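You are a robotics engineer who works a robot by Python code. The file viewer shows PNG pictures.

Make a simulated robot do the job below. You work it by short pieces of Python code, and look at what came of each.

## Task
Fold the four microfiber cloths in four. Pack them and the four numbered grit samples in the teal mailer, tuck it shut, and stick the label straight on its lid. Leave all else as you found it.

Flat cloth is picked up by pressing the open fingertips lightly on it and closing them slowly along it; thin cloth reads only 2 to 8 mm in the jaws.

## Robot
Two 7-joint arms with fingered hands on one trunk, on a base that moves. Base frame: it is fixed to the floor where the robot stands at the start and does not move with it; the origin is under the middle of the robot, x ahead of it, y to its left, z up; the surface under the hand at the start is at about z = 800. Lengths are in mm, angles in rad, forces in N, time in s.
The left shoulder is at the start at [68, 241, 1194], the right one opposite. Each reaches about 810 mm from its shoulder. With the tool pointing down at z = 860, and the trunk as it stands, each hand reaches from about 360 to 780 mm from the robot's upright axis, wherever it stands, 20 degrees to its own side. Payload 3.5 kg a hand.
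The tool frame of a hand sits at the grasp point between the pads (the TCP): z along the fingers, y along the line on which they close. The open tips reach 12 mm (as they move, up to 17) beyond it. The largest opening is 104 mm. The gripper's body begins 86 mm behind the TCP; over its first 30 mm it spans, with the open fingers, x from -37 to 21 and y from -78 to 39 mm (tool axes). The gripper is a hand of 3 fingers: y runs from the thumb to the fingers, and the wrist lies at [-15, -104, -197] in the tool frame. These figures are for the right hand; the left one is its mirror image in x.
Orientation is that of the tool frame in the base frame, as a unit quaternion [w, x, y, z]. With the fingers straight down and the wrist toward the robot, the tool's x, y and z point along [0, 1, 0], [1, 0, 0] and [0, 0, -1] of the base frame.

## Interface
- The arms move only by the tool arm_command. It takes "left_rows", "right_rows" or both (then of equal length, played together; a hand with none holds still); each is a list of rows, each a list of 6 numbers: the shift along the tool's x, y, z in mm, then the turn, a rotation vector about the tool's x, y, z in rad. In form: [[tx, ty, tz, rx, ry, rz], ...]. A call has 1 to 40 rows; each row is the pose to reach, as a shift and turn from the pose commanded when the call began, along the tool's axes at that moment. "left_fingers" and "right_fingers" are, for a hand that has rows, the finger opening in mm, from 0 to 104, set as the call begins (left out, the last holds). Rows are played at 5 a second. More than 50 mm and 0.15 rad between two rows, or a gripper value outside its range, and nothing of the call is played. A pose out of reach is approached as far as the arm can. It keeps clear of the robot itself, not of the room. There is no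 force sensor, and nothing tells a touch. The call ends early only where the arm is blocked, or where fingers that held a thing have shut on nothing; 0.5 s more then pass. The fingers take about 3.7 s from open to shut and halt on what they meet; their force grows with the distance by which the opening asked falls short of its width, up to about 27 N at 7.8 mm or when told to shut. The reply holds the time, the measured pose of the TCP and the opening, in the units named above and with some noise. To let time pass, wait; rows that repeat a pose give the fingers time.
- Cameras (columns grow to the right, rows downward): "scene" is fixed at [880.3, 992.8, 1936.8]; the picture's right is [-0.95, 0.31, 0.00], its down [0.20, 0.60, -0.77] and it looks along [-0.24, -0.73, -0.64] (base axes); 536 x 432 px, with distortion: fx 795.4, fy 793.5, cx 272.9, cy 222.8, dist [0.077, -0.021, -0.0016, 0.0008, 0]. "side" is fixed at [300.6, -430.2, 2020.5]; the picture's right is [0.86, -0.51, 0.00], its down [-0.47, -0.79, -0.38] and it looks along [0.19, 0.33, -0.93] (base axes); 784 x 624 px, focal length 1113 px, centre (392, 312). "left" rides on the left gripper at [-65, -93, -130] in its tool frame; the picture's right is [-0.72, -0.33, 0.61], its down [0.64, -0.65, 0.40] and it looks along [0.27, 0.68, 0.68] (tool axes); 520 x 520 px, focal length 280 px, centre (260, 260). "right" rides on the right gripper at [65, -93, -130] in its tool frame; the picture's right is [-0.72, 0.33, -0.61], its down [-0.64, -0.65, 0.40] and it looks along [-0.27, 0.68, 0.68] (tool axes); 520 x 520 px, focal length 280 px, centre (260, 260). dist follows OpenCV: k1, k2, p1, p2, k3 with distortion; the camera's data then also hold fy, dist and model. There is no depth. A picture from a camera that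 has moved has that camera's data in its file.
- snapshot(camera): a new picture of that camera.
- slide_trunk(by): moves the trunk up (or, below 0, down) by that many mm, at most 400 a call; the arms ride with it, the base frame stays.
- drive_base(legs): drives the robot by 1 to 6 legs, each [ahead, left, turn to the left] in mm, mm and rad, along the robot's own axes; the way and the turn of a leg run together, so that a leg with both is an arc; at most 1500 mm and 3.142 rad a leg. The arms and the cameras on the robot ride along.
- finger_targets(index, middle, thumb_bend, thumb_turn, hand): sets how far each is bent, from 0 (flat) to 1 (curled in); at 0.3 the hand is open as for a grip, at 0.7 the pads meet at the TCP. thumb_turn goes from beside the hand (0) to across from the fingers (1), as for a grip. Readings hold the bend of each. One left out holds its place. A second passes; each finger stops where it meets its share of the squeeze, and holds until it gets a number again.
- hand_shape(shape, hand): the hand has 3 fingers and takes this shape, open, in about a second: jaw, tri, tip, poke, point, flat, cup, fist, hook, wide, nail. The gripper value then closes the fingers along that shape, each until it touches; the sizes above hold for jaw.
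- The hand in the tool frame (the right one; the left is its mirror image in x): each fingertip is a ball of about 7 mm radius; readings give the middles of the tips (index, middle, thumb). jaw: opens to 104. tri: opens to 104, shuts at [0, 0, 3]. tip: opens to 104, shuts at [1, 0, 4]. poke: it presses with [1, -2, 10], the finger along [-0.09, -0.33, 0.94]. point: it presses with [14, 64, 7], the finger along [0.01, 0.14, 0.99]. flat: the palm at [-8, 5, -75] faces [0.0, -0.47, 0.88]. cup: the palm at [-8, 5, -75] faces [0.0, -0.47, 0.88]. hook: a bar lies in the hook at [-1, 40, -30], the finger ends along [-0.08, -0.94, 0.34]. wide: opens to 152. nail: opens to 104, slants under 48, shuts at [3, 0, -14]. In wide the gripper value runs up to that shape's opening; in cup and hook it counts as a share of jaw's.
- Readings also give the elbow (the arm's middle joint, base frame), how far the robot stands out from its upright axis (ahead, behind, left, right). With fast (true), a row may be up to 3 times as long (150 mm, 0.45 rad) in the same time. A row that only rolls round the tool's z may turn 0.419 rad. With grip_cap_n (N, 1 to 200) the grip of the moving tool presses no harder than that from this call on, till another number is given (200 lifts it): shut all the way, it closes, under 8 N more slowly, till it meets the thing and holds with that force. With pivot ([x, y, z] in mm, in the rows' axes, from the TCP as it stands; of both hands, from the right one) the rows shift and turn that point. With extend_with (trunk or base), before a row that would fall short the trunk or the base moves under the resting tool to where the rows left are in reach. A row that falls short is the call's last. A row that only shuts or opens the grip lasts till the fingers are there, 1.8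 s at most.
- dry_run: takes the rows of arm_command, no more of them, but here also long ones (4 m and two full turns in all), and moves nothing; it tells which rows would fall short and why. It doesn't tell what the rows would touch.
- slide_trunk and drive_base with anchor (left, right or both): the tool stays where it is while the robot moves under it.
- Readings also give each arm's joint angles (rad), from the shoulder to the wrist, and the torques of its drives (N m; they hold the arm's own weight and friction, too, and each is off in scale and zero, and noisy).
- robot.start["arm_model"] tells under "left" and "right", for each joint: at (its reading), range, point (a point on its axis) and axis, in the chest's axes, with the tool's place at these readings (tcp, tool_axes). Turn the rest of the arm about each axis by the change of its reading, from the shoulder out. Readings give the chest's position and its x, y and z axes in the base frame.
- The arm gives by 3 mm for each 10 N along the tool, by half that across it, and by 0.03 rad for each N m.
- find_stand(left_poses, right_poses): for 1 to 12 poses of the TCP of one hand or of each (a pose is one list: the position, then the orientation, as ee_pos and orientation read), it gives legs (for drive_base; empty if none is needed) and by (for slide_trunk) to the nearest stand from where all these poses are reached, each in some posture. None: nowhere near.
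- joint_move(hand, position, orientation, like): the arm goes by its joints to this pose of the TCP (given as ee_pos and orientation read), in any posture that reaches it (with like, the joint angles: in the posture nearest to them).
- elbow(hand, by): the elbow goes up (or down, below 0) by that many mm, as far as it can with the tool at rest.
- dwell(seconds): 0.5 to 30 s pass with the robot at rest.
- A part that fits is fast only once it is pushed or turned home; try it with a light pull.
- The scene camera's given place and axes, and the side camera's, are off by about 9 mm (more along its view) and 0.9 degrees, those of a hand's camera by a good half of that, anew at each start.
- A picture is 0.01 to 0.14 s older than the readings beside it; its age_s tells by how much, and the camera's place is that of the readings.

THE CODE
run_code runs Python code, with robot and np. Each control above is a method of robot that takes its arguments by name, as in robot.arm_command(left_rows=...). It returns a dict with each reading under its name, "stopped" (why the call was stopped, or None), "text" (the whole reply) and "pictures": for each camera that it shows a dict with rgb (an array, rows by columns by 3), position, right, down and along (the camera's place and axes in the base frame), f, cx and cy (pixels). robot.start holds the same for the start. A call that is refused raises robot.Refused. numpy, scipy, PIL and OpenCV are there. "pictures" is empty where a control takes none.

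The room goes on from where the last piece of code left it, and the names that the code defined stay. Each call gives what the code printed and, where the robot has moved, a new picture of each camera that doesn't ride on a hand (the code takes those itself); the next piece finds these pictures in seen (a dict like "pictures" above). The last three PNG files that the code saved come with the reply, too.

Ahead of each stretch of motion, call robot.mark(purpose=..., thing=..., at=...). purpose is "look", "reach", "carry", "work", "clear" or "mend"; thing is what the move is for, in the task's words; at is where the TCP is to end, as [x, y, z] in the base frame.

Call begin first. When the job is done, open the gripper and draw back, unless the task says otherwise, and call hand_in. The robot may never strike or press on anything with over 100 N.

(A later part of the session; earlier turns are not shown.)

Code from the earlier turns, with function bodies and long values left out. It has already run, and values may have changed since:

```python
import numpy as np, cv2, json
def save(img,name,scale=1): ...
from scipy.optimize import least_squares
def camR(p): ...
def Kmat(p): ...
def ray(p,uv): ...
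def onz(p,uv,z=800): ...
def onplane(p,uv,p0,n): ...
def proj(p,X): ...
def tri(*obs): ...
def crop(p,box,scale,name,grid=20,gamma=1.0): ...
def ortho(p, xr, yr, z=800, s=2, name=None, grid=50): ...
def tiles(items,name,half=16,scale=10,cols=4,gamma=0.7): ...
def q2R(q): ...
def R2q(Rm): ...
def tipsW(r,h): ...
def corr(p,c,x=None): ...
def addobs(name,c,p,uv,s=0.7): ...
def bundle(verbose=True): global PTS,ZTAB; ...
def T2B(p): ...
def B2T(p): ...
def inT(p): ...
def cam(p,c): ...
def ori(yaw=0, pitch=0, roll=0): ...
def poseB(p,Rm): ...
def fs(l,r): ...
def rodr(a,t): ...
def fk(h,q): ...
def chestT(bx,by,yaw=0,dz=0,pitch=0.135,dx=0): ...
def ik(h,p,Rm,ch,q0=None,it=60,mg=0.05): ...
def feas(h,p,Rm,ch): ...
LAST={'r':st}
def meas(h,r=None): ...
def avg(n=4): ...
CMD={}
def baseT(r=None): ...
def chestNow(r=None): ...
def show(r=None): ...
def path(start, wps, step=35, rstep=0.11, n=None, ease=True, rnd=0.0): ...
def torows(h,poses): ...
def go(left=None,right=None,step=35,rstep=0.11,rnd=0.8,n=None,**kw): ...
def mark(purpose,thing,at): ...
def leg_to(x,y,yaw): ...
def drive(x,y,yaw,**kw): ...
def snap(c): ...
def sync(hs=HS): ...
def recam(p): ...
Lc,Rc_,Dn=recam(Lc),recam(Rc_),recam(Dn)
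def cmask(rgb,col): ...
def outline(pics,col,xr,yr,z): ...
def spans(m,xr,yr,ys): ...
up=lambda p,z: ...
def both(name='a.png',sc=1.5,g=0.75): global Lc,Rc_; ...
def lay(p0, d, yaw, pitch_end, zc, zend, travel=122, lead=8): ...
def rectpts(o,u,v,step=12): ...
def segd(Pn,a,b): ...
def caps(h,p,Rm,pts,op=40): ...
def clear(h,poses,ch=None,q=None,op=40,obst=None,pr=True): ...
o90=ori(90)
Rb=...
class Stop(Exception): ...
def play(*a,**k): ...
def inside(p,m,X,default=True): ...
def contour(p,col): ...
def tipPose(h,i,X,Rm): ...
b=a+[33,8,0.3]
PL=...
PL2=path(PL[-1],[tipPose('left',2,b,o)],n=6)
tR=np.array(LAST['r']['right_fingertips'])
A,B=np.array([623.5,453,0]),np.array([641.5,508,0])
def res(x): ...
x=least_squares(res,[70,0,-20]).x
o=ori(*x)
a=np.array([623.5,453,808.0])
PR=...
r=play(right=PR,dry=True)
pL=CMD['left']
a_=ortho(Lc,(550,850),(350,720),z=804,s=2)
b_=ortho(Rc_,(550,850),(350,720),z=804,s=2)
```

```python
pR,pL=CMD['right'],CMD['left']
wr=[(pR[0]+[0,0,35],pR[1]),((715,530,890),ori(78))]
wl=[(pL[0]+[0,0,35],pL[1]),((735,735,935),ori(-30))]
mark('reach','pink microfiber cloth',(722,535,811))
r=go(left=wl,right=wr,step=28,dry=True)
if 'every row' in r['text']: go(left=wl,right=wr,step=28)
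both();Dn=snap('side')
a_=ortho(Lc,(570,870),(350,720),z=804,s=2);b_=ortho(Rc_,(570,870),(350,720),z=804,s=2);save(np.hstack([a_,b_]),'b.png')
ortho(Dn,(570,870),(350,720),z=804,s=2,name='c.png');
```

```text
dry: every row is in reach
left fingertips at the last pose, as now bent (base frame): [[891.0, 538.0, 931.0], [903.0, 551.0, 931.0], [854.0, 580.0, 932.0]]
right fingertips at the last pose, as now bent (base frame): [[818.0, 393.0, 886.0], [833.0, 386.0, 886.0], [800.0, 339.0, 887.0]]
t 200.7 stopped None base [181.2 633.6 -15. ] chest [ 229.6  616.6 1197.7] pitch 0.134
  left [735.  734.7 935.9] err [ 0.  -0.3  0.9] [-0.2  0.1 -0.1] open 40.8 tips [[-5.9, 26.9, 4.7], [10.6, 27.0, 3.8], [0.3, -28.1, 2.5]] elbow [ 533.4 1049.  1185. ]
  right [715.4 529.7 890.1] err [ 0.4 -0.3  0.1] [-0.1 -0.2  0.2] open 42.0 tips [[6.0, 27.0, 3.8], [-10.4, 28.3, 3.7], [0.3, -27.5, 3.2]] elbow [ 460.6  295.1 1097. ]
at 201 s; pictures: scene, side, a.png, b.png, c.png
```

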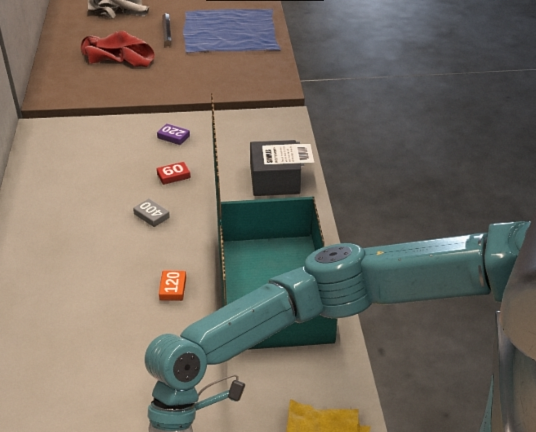

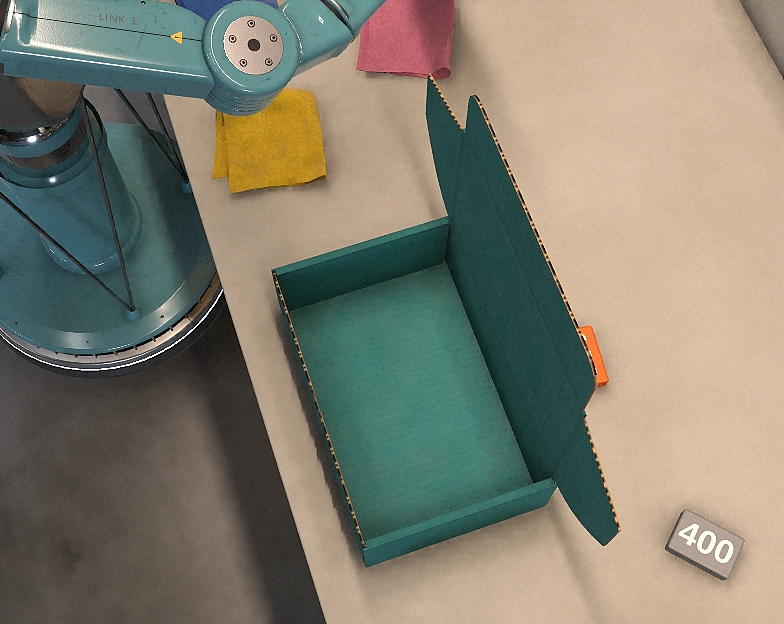

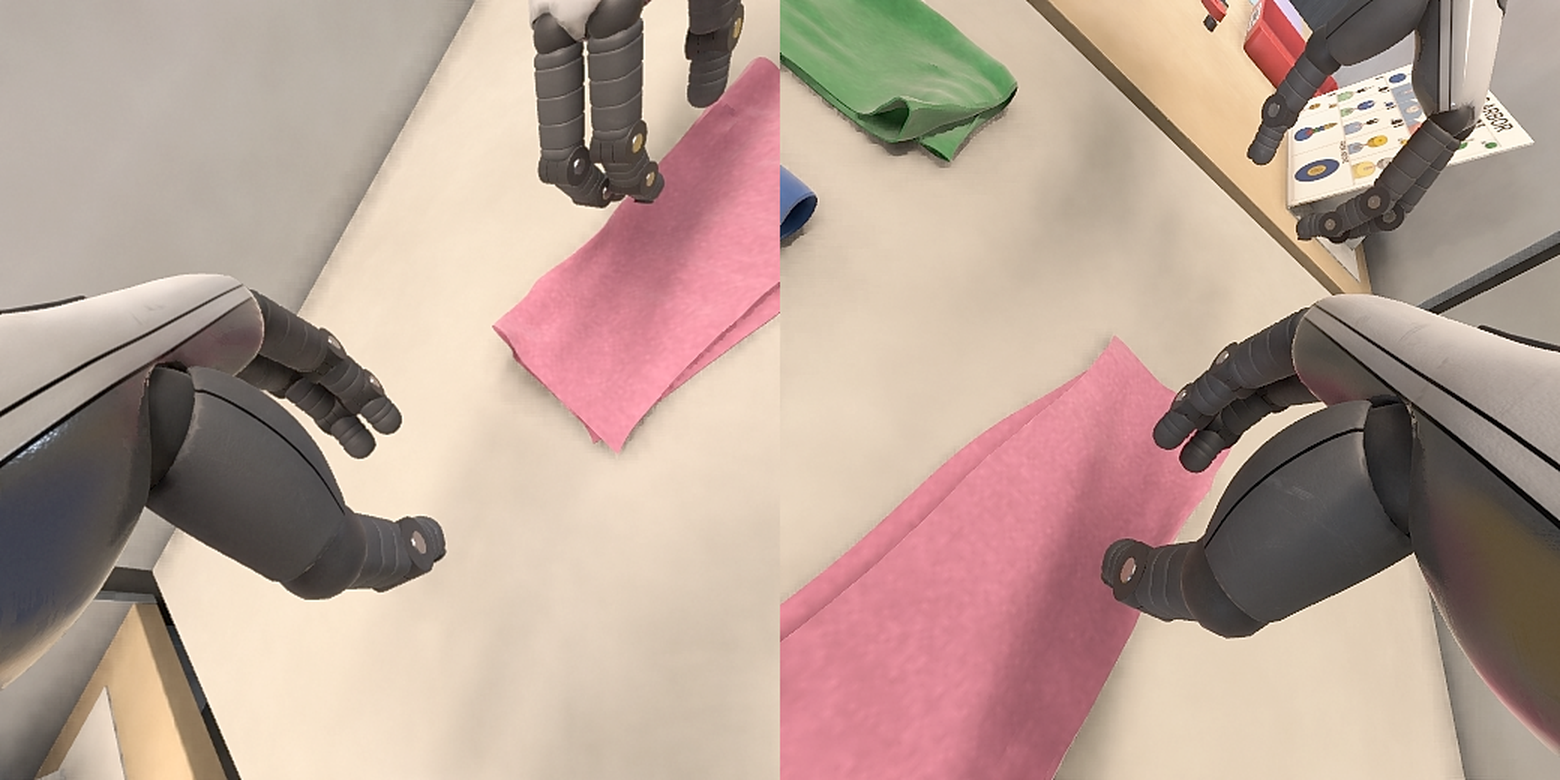

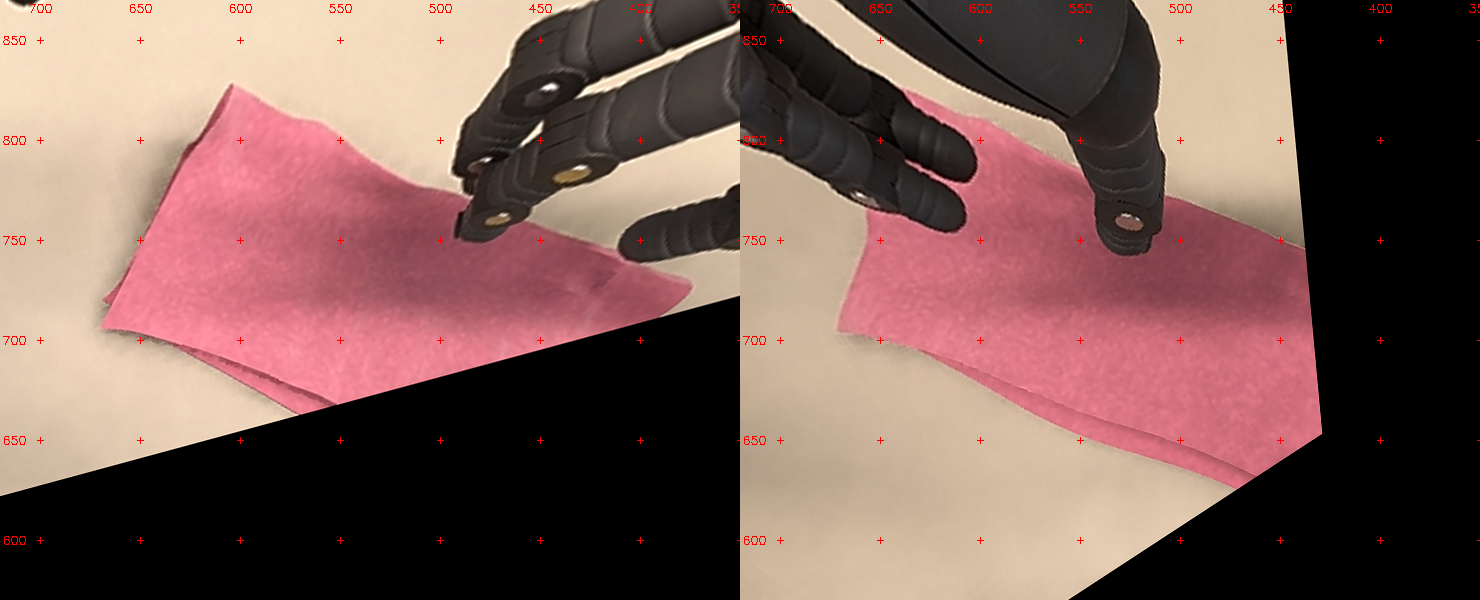

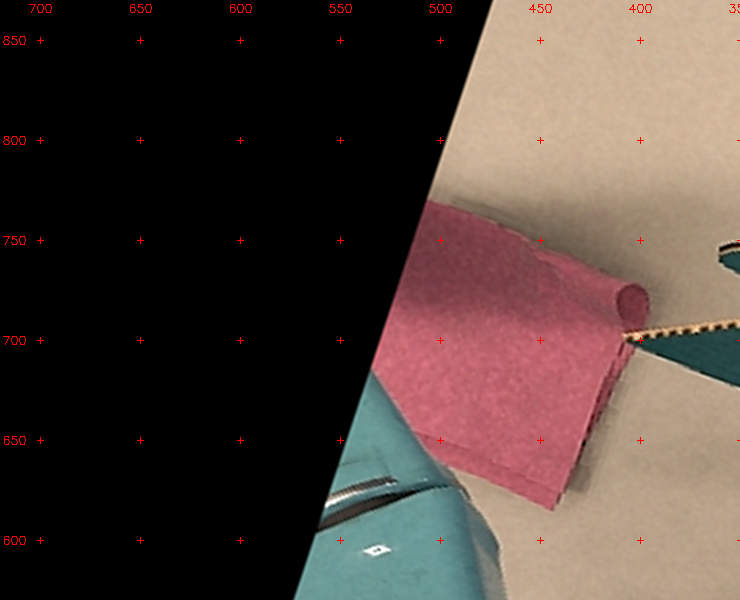

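```python
o=ori(72);p=np.array([719,532,811.0])
w=[(up(p,12),o),(up(p,3),o),(p,o)]
PR=path(CMD['right'],w[:1],step=22)+w[1:]
r=play(right=PR,dry=True)
if 'every row' in r['text']:
    play(right=PR)
    mark('work','pink microfiber cloth',p)
    play(right=[(p,o)],rf=0)
both()
```

```text
dry: every row is in reach
right fingertips at the last pose, as now bent (base frame): [[825.0, 393.0, 807.0], [840.0, 384.0, 807.0], [802.0, 342.0, 808.0]]
t 202.4 stopped None base [181.2 633.6 -15. ] chest [ 229.4  616.6 1196.9] pitch 0.135
  left [734.6 734.6 935.7] err [-0.4 -0.4  0.7] [-0.2  0.1 -0. ] open 40.8 tips [[-5.9, 26.9, 4.7], [10.6, 27.0, 3.8], [0.3, -28.1, 2.5]] elbow [ 534.6 1048.3 1189. ]
  right [718.9 532.2 812.6] err [-0.1  0.2  1.6] [-0.  -0.1 -0.2] open 42.0 tips [[6.0, 27.0, 3.8], [-10.4, 28.3, 3.7], [0.3, -29.0, 3.0]] elbow [ 451.7  312.6 1064. ]
t 204.9 stopped None base [181.2 633.6 -15. ] chest [ 229.6  616.5 1196.8] pitch 0.135
  left [734.8 734.7 935.6] err [-0.2 -0.3  0.6] [-0.2  0.1 -0. ] open 40.8 tips [[-5.9, 26.9, 4.7], [10.6, 27.0, 3.8], [0.3, -28.1, 2.5]] elbow [ 534.6 1048.3 1189. ]
  right [719.4 532.2 812.8] err [0.4 0.2 1.8] [-0.  -0.1 -0.2] open 0.0 tips [[5.8, 4.3, 3.8], [-9.9, 3.3, 4.4], [1.3, -11.5, 3.1]] elbow [ 451.7  312.6 1064. ]
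at 205 s; pictures: scene, side, a.png
```

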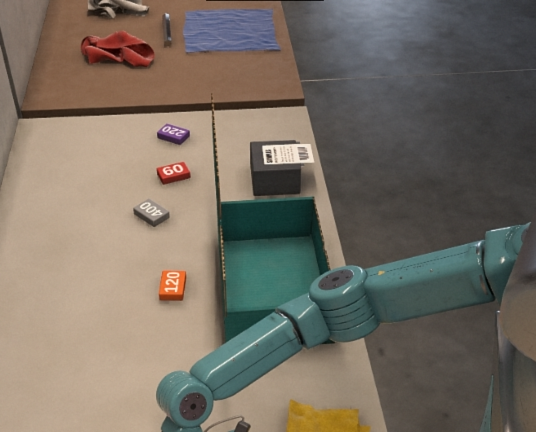

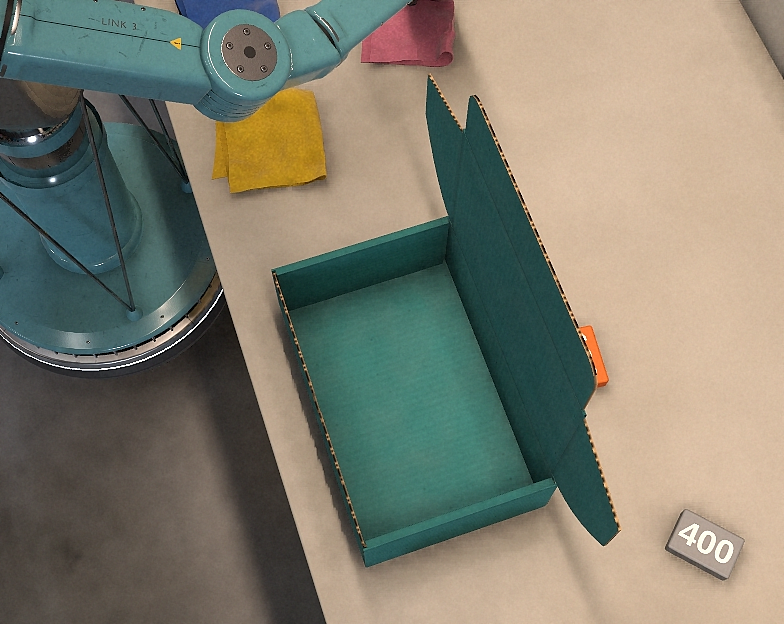

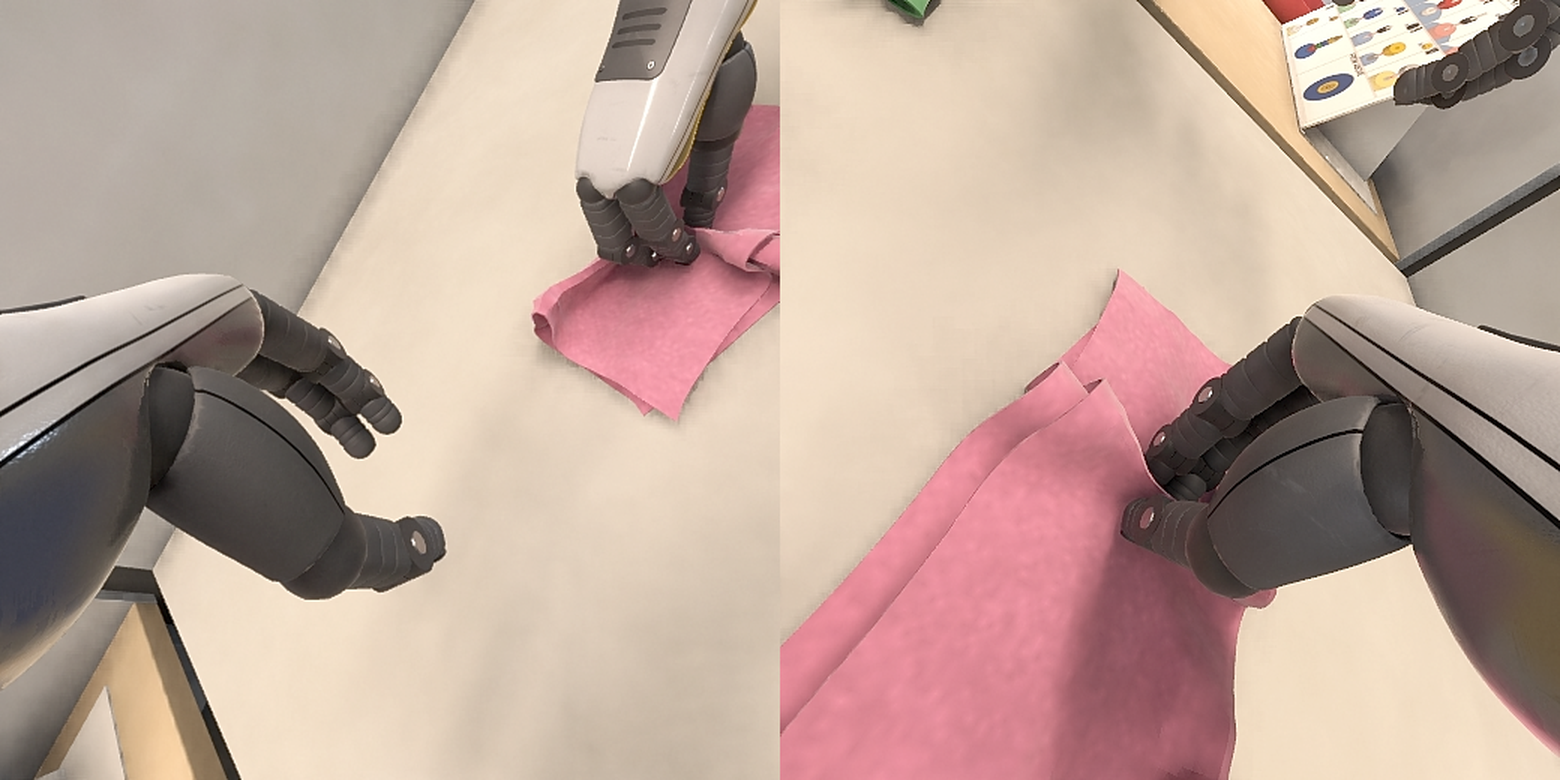

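```python
w=[((718,532,850),o),((705,520,935),ori(76)),((675,480,956),ori(84)),((650,445,948),o90)]
PR=path(CMD['right'],w,step=22,rnd=1.0)
w2=lay((650,447),(0,1),90,-15,926,826,130,lead=6)
PR2=path(PR[-1],w2,step=16,rnd=0.8)
clear('right',PR+PR2)
r=play(right=PR+PR2,dry=True)
if 'every row' in r['text']: play(right=PR)
both()
```

```text
right clear {'lid': (49, 'fore', 13), 'walls': (144, 'elbow', 15), 'disp': (491, 'elbow', 12)} ikerr 0.1
dry: every row is in reach
right fingertips at the last pose, as now bent (base frame): [[753.0, 429.0, 821.0], [768.0, 424.0, 821.0], [755.0, 413.0, 826.0]]
t 207.9 stopped None base [181.2 633.6 -15. ] chest [ 229.6  616.4 1197.4] pitch 0.135
  left [734.9 734.6 935.5] err [-0.1 -0.4  0.5] [-0.2  0.1 -0. ] open 40.8 tips [[-5.9, 26.9, 4.7], [10.6, 27.0, 3.8], [0.3, -28.1, 2.5]] elbow [ 534.6 1048.3 1190. ]
  right [649.5 444.4 947.9] err [-0.5 -0.6 -0.1] [ 0.  -0.1 -0.1] open 0.0 tips [[6.9, 4.5, 4.3], [-10.5, 4.1, 4.0], [1.3, -11.5, 3.1]] elbow [ 421.2  203.6 1117. ]
at 209 s; pictures: scene, side, a.png
```

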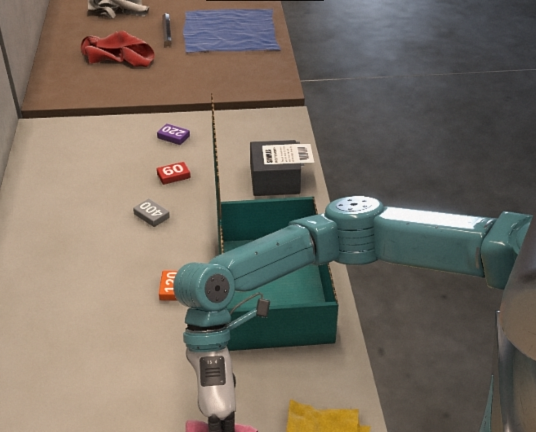

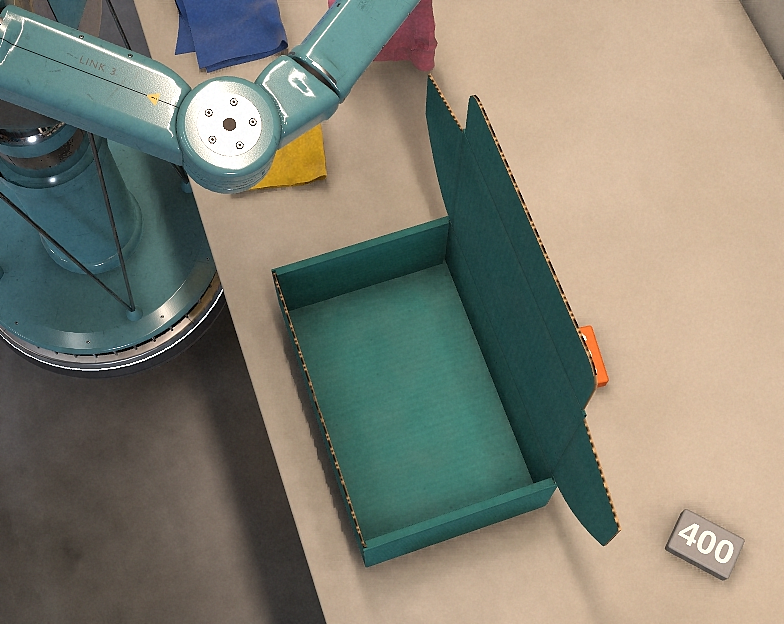

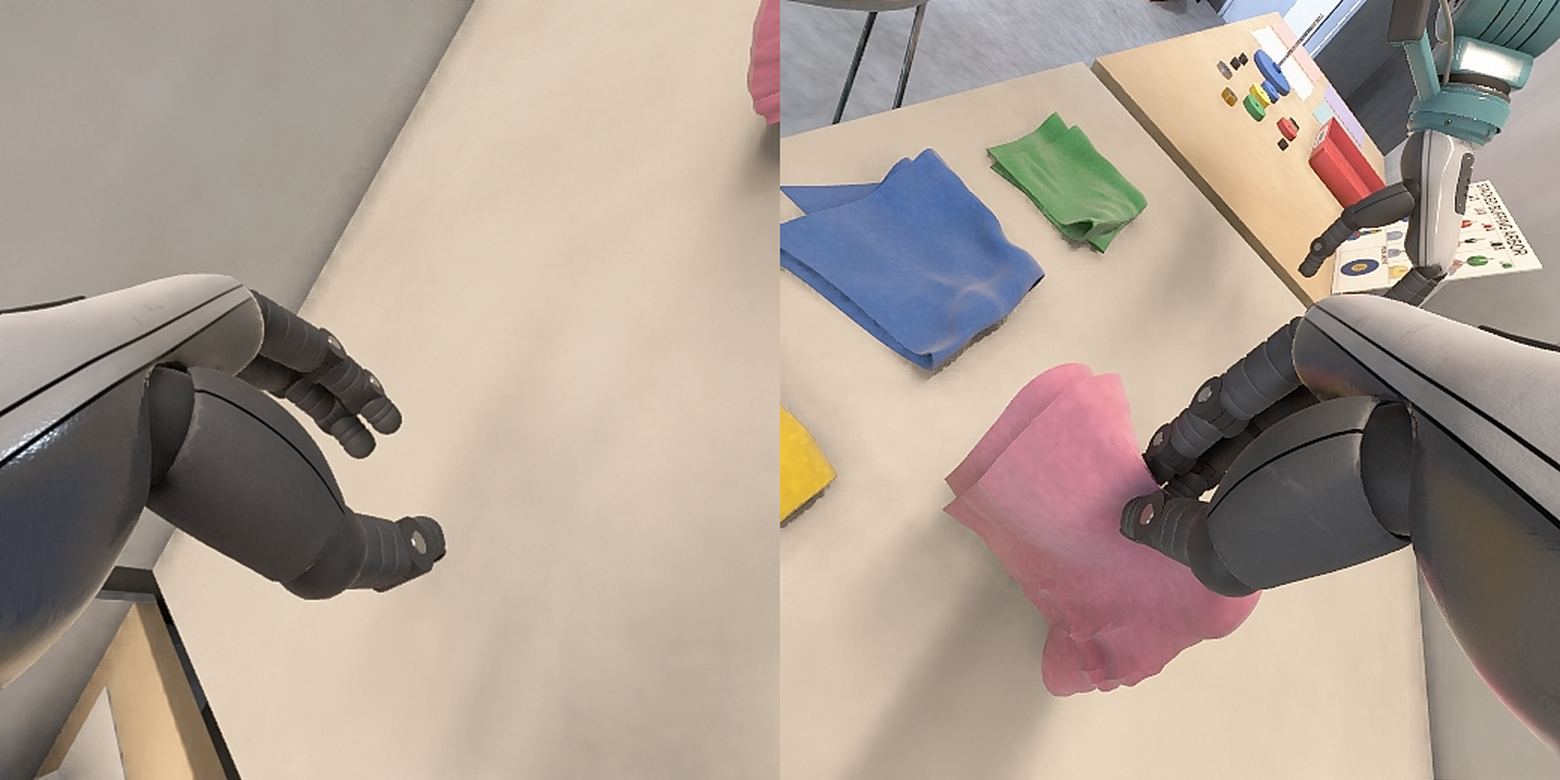

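```python
mark('work','pink microfiber cloth',w2[-1][0])
play(right=PR2)
both('c.png')
pR=CMD['right']
PR=[pR]*4+path(pR,[(pR[0]+[0,0,35],pR[1]),((640,555,895),o90)],rnd=0.8)
mark('clear','pink microfiber cloth',PR[-1][0])
play(right=PR,rf=44)
both()
ortho(Rc_,(380,760),(380,860),z=808,s=2.4,name='b.png');
```

```text
t 212.2 stopped None base [181.2 633.6 -15. ] chest [ 229.6  616.6 1198. ] pitch 0.134
  left [735.  734.6 935.4] err [ 0.  -0.4  0.4] [-0.2  0.1 -0. ] open 40.8 tips [[-5.9, 26.9, 4.7], [10.6, 27.0, 3.8], [0.3, -28.1, 2.5]] elbow [ 534.6 1048.3 1190. ]
  right [650.1 576.3 825.2] err [ 0.1 -0.7 -0.8] [-0.   0.   0.2] open 0.0 tips [[6.9, 4.5, 4.3], [-10.3, 2.5, 4.0], [1.2, -12.6, 3.3]] elbow [ 465.  336. 1083.]
t 215.5 stopped None base [181.2 633.6 -15. ] chest [ 229.9  616.6 1196.9] pitch 0.135
  left [735.  734.6 935.3] err [ 0.  -0.4  0.3] [-0.2  0.1 -0. ] open 40.8 tips [[-5.9, 26.9, 4.7], [10.6, 27.0, 3.8], [0.3, -28.1, 2.5]] elbow [ 534.6 1048.3 1189. ]
  right [640.4 554.6 895.2] err [ 0.4 -0.4  0.2] [-0.1 -0.  -0.2] open 44.9 tips [[6.7, 29.0, 4.5], [-10.5, 29.1, 4.4], [0.7, -29.6, 2.6]] elbow [ 445.9  264.3 1086.9]
at 216 s; pictures: scene, side, c.png, a.png, b.png
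```

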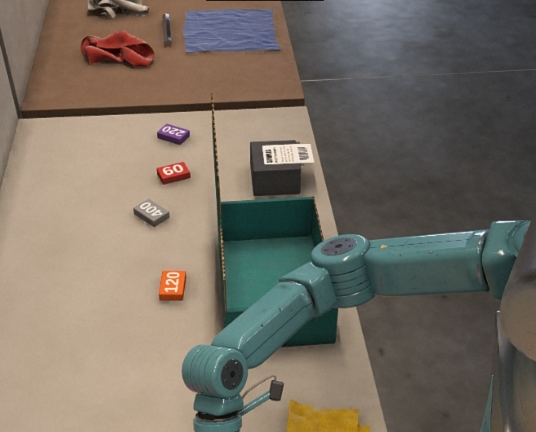

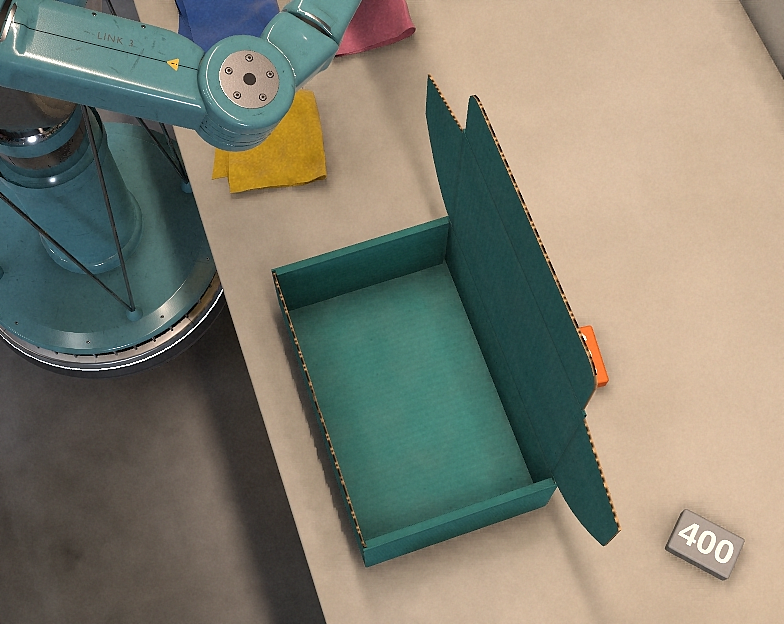

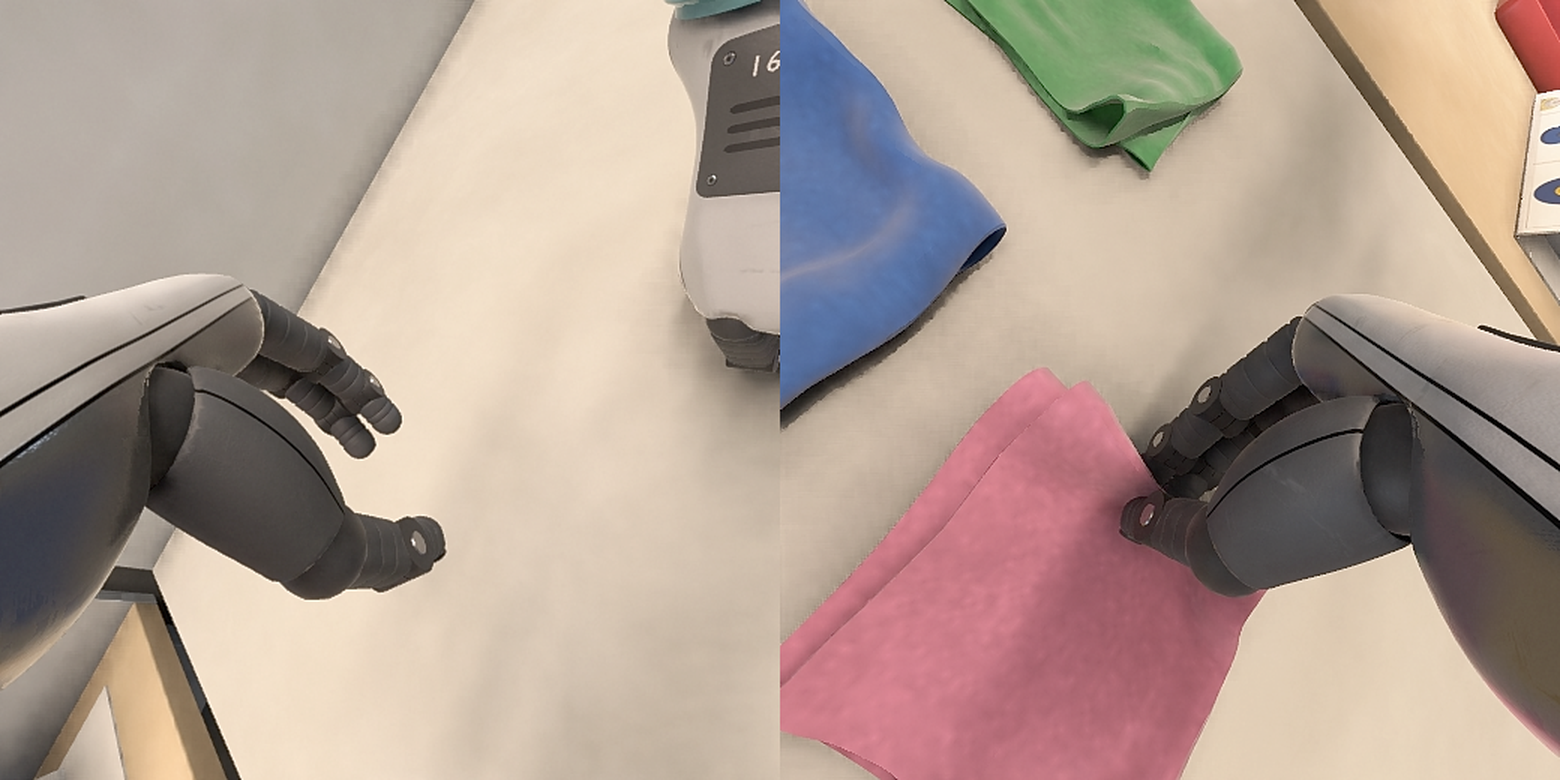

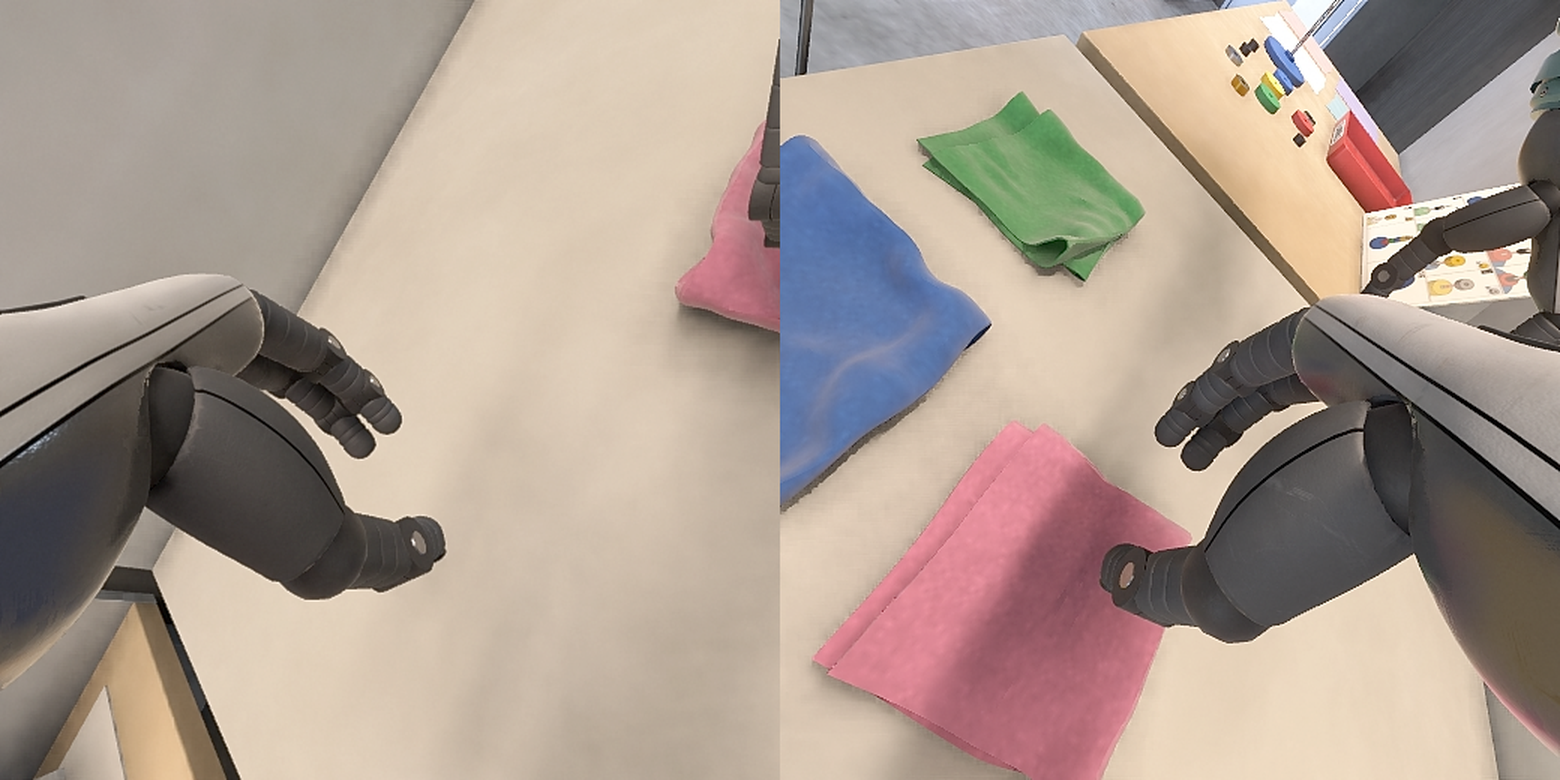

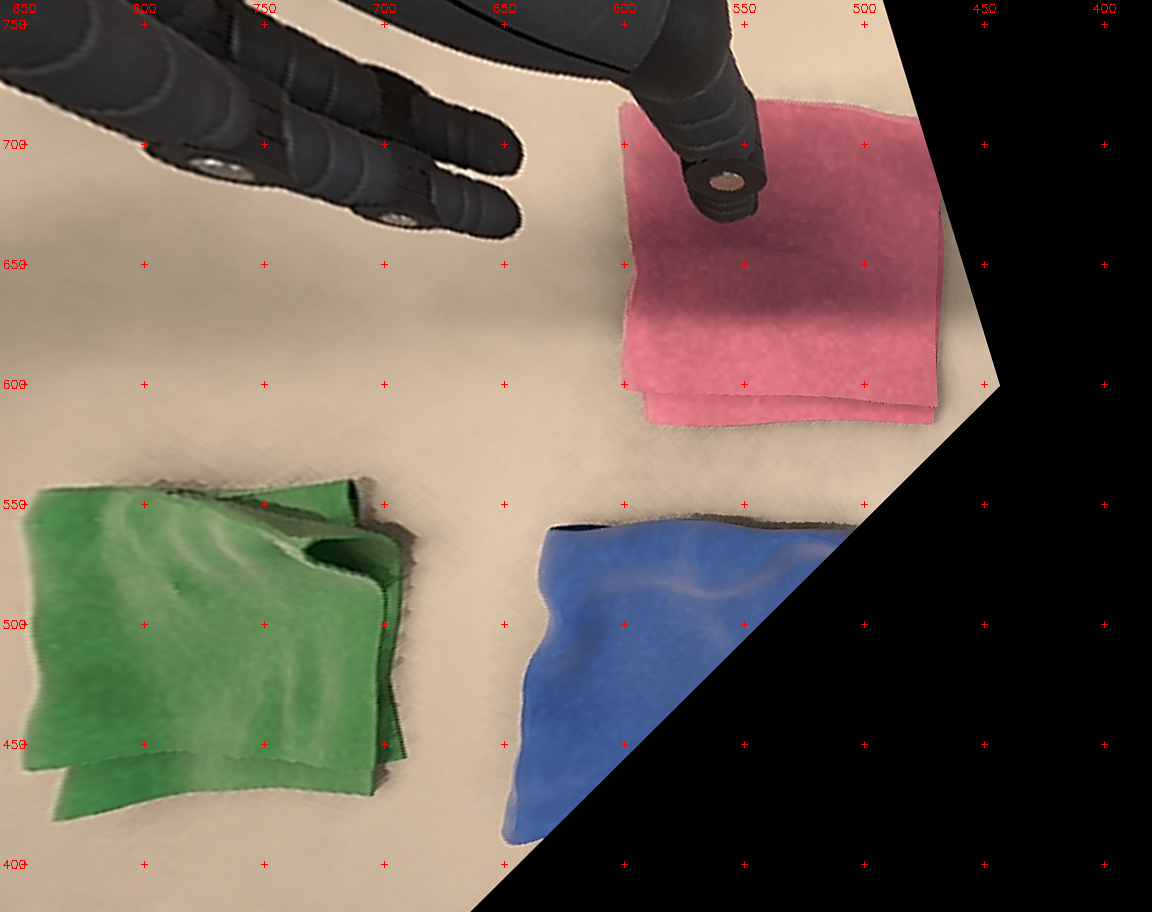

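```python
ortho(recam(dict(snap('side'))),(380,600),(270,650),z=806,s=3,name='a.png')
ortho(Rb,(380,600),(450,700),z=806,s=3,name='b.png');
```

```text
at 216 s; pictures: a.png, b.png
```

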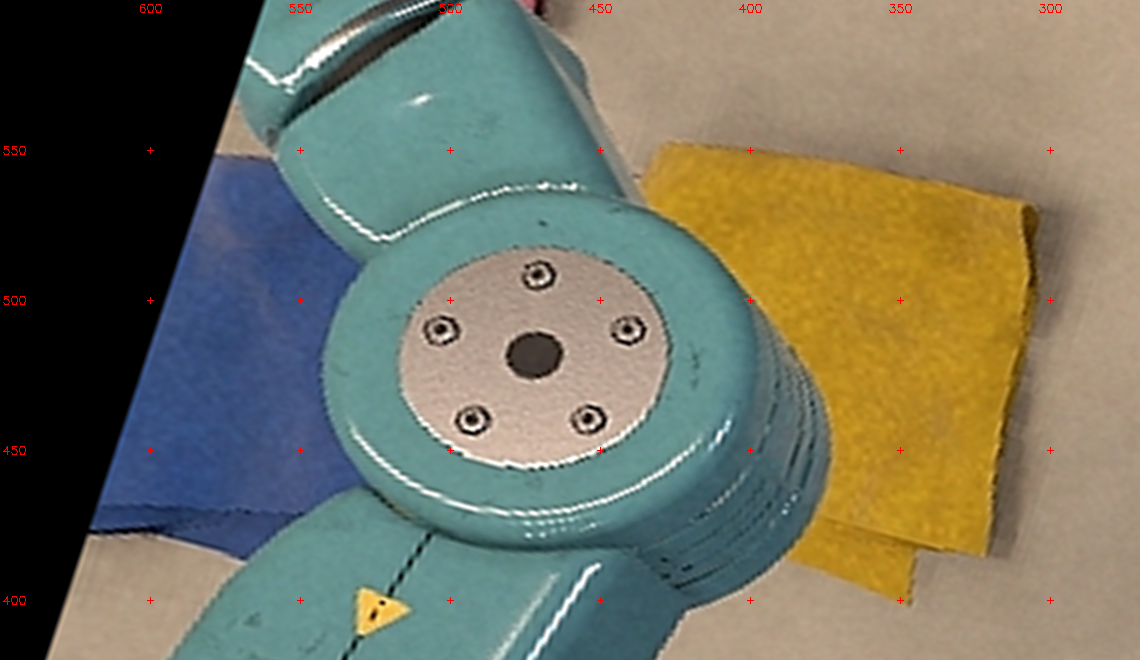

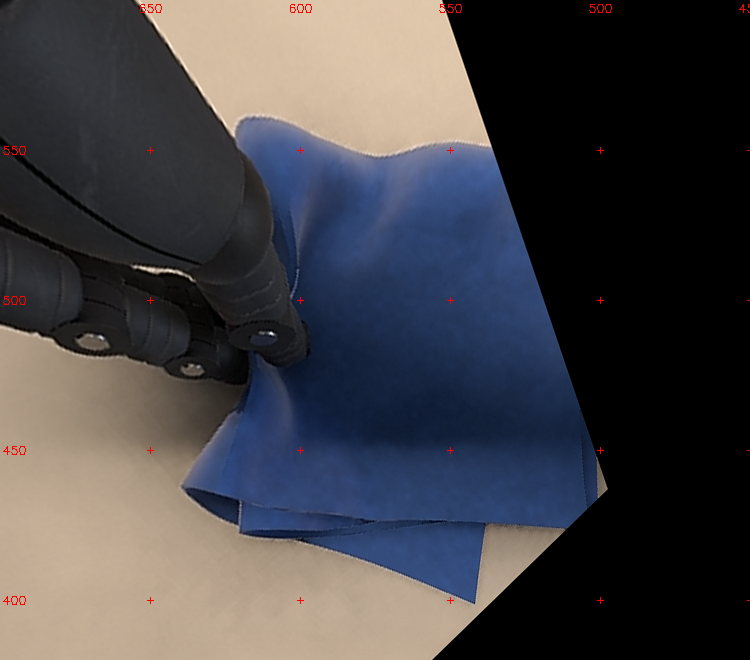

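```python
def carry_path(p0,o0,ys,z0=0):
    yaw0=np.degrees(np.arctan2(o0[1,1],o0[0,1]))
    p0=np.array(p0,float)
    w=[(p0+[0,-3,40],o0),(p0+[-5,-35,130],o0),((500,min(330,p0[1]-70),1040),ori(min(yaw0,65))),((505,200,1062),ori(25)),((505,max(ys,60)+25,1055),ori(5)),((495,ys,1020),ori(0)),((472,ys,952+z0),ori(0))]
    return w
def layin(ys,z0=0): return lay((470,ys),(1,0),0,6,922+z0,828+z0*0.7,110,lead=8)
q0=LAST['r']['right_joint angles']
for b in [(140,560,-8),(120,540,-5),(150,560,-12),(130,520,0),(181,633,-15)]:
    ch=chestT(*b);print(b)
    print([round(feas('right',p,o,ch)[1],1) for p,o in [((653,556,811),o90),((497,785,811),o90),((480,590,811),o90),((480,400,811),o90),((430,530,815),ori(135,0,-20)),((580,-65,828),ori(0,6)),((470,-65,930),ori(0)),((470,69,930),ori(0))]])
    s=((653,556,811),o90);w=carry_path(*s,-65)+layin(-65)
    clear('right',path((np.array(s[0],float),s[1]),w,rnd=1),ch=ch,q=q0,op=0)
```

```text
(140, 560, -8)
[np.float64(0.0), np.float64(16.1), np.float64(0.0), np.float64(0.0), np.float64(0.0), np.float64(0.1), np.float64(0.1), np.float64(0.0)]
right clear {'lid': (16, 'fing2', 33), 'walls': (37, 'cam', 33), 'disp': (185, 'wrist', 33)} ikerr 0.1
(120, 540, -5)
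[np.float64(0.1), np.float64(36.4), np.float64(0.0), np.float64(0.0), np.float64(0.0), np.float64(0.0), np.float64(0.1), np.float64(0.0)]
right clear {'lid': (16, 'fing2', 33), 'walls': (37, 'cam', 33), 'disp': (185, 'wrist', 33)} ikerr 0.1
(150, 560, -12)
[np.float64(0.2), np.float64(52.8), np.float64(0.0), np.float64(0.0), np.float64(0.0), np.float64(0.1), np.float64(0.1), np.float64(0.0)]
right clear {'lid': (16, 'fing2', 33), 'walls': (37, 'cam', 33), 'disp': (185, 'wrist', 33)} ikerr 0.1
(130, 520, 0)
[np.float64(0.1), np.float64(4.5), np.float64(0.0), np.float64(0.0), np.float64(0.2), np.float64(0.0), np.float64(0.2), np.float64(0.0)]
right clear {'lid': (16, 'fing2', 33), 'walls': (37, 'cam', 33), 'disp': (185, 'wrist', 33)} ikerr 0.2
(181, 633, -15)
[np.float64(0.1), np.float64(0.0), np.float64(0.0), np.float64(0.0), np.float64(0.0), np.float64(0.0), np.float64(0.0), np.float64(0.1)]
right clear {'lid': (16, 'fing2', 33), 'walls': (37, 'cam', 33), 'disp': (185, 'wrist', 33)} ikerr 0.1
at 216 s; pictures: none, as the robot has not moved
```

```python
s=(np.array([653,556,811.5]),o90)
play(right=[s]+carry_path(*s,-65)+layin(-65),dry=True)
g=(np.array([497,785,811.5]),o90)
play(right=[((560,700,900),o90),(up(g[0],50),o90),g]+carry_path(*g,69)+layin(69),dry=True);
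```

```text
dry: every row is in reach
right fingertips at the last pose, as now bent (base frame): [[583.0, -188.0, 828.0], [579.0, -205.0, 828.0], [524.0, -181.0, 823.0]]
dry: every row is in reach
right fingertips at the last pose, as now bent (base frame): [[611.0, -57.0, 828.0], [608.0, -74.0, 828.0], [552.0, -50.0, 823.0]]
at 216 s; pictures: scene, side
```

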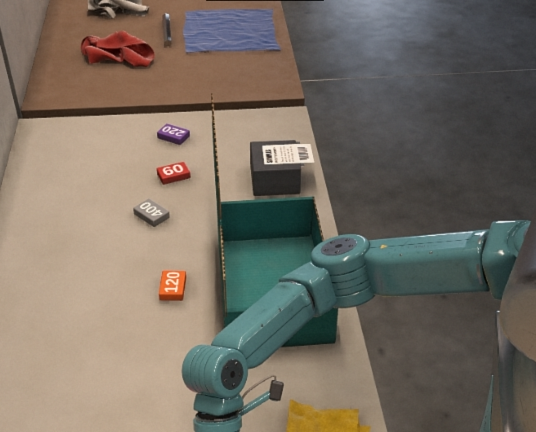

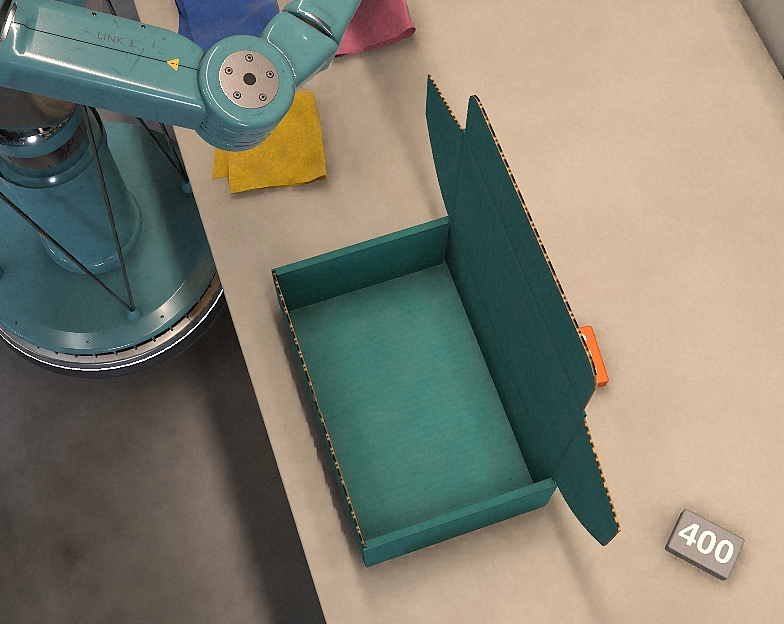

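```python
for uv in [(175.5,54),(196,52),(199,66),(207,71.5),(287,48),(183,25)]: print(uv,onz(Dn,uv,804))
for uv in [(212,179),(227,176),(231,192),(326,176),(217,97),(312,91)]: print(uv,onz(Dn,uv,804))
tR=np.array(LAST['r']['right_fingertips'])
def twotip(A,B,lift=6.5,x0=(120,0,-20),dz=0):
    A=np.array([*A,0.]);B=np.array([*B,0.])
    def res(x):
        Rm=ori(*x);d=Rm@(tR[0]-tR[2]);m=Rm@(tR[1]-tR[0]);u=(B-A)/np.linalg.norm(B-A)
        return [d[2]-dz,np.cross(u,d)[2],m[2]-lift]
    return least_squares(res,x0).x
x=twotip((452,512),(408,551));print(x,np.linalg.norm(tR[0]-tR[2]))
o=ori(*x);a=np.array([451,511,808.3])
PR=path(CMD['right'],[((520,530,890),ori(115,0,-10)),tipPose('right',2,up(a,40),o),tipPose('right',2,up(a,8),o)],step=30,rnd=.8)+[tipPose('right',2,up(a,2),o),tipPose('right',2,a,o)]
print(PR[-1][0]+tR@o.T)
clear('right',PR);r=play(right=PR,dry=True)
```

```text
(175.5, 54) [402.3 539.  804. ]
(196, 52) [428.  533.6 804. ]
(199, 66) [426.1 511.7 804. ]
(207, 71.5) [433.7 500.4 804. ]
(287, 48) [540.7 502.6 804. ]
(183, 25) [422.8 579.5 804. ]
(212, 179) [398.9 347.8 804. ]
(227, 176) [417.4 346.1 804. ]
(231, 192) [416.1 323.2 804. ]
(326, 176) [532.3 307.7 804. ]
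(217, 97) [435.7 459.5 804. ]
(312, 91) [552.  430.2 804. ]
[133.7   3.9 -21.9] 58.93700026299269
[[406.9 550.1 808.3]
 [418.6 560.8 814.8]
 [451.  511.  808.3]]
right clear {'lid': (100, 'fore', 0), 'walls': (99, 'elbow', 12), 'disp': (430, 'elbow', 9)} ikerr 0.2
dry: every row is in reach
right fingertips at the last pose, as now bent (base frame): [[515.0, 450.0, 809.0], [529.0, 458.0, 815.0], [551.0, 403.0, 808.0]]
at 216 s; pictures: scene, side
```

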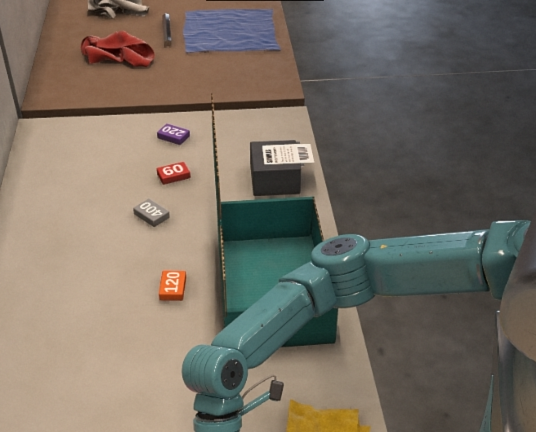

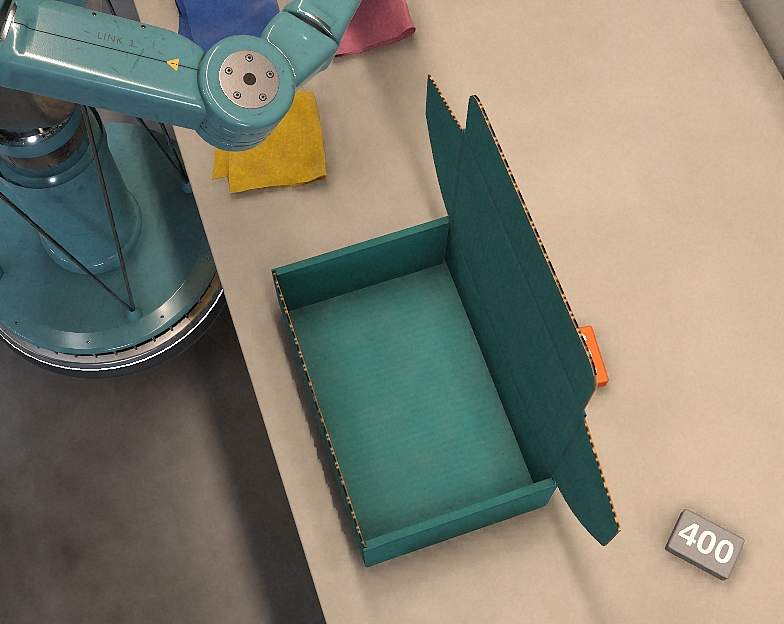

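```python
x=twotip((459,513.5),(412.5,548.5),lift=8.5,dz=0);print(x)
o=ori(*x);a=np.array([459,513.5,808.3])
PR=path(CMD['right'],[((530,530,890),ori(118,0,-12)),tipPose('right',2,up(a,40),o),tipPose('right',2,up(a,8),o)],step=30,rnd=.8)+[tipPose('right',2,up(a,2),o),tipPose('right',2,a,o)]
r=play(right=PR,dry=True)
if 'every row' in r['text']:
    mark('work','blue microfiber cloth',PR[-1][0])
    play(right=PR)
    both('b.png')
    play(right=[PR[-1]],rf=14)
both()
```

```text
[138.8   4.5 -29.4]
dry: every row is in reach
right fingertips at the last pose, as now bent (base frame): [[520.0, 448.0, 809.0], [532.0, 456.0, 817.0], [559.0, 403.0, 808.0]]
t 218.7 stopped None base [181.2 633.6 -15. ] chest [ 229.7  616.4 1196.8] pitch 0.135
  left [734.8 734.6 935.5] err [-0.2 -0.4  0.5] [-0.2  0.1 -0. ] open 40.8 tips [[-5.9, 26.9, 4.7], [10.6, 27.0, 3.8], [0.3, -28.1, 2.5]] elbow [ 534.6 1048.3 1189. ]
  right [436.6 532.  814.4] err [ 0.1 -0.3  1.2] [-0.4 -0.4 -0.1] open 44.9 tips [[6.7, 29.0, 4.5], [-10.5, 29.1, 4.4], [-1.8, -30.8, 2.9]] elbow [ 309.9  165.  1019. ]
t 220.2 stopped None base [181.2 633.6 -15. ] chest [ 229.9  616.5 1196.7] pitch 0.135
  left [734.9 734.6 935.5] err [-0.1 -0.4  0.5] [-0.2  0.1 -0. ] open 40.8 tips [[-5.9, 26.9, 4.7], [10.6, 27.0, 3.8], [0.3, -28.1, 2.5]] elbow [ 534.6 1048.3 1189. ]
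  right [436.2 531.9 812.7] err [-0.3 -0.4 -0.5] [-0.5 -0.2 -0.1] open 10.8 tips [[5.8, 6.9, 2.0], [-10.6, 6.4, 1.3], [-1.6, -3.9, -0.5]] elbow [ 309.9  165.  1019. ]
at 220 s; pictures: scene, side, b.png, a.png
```

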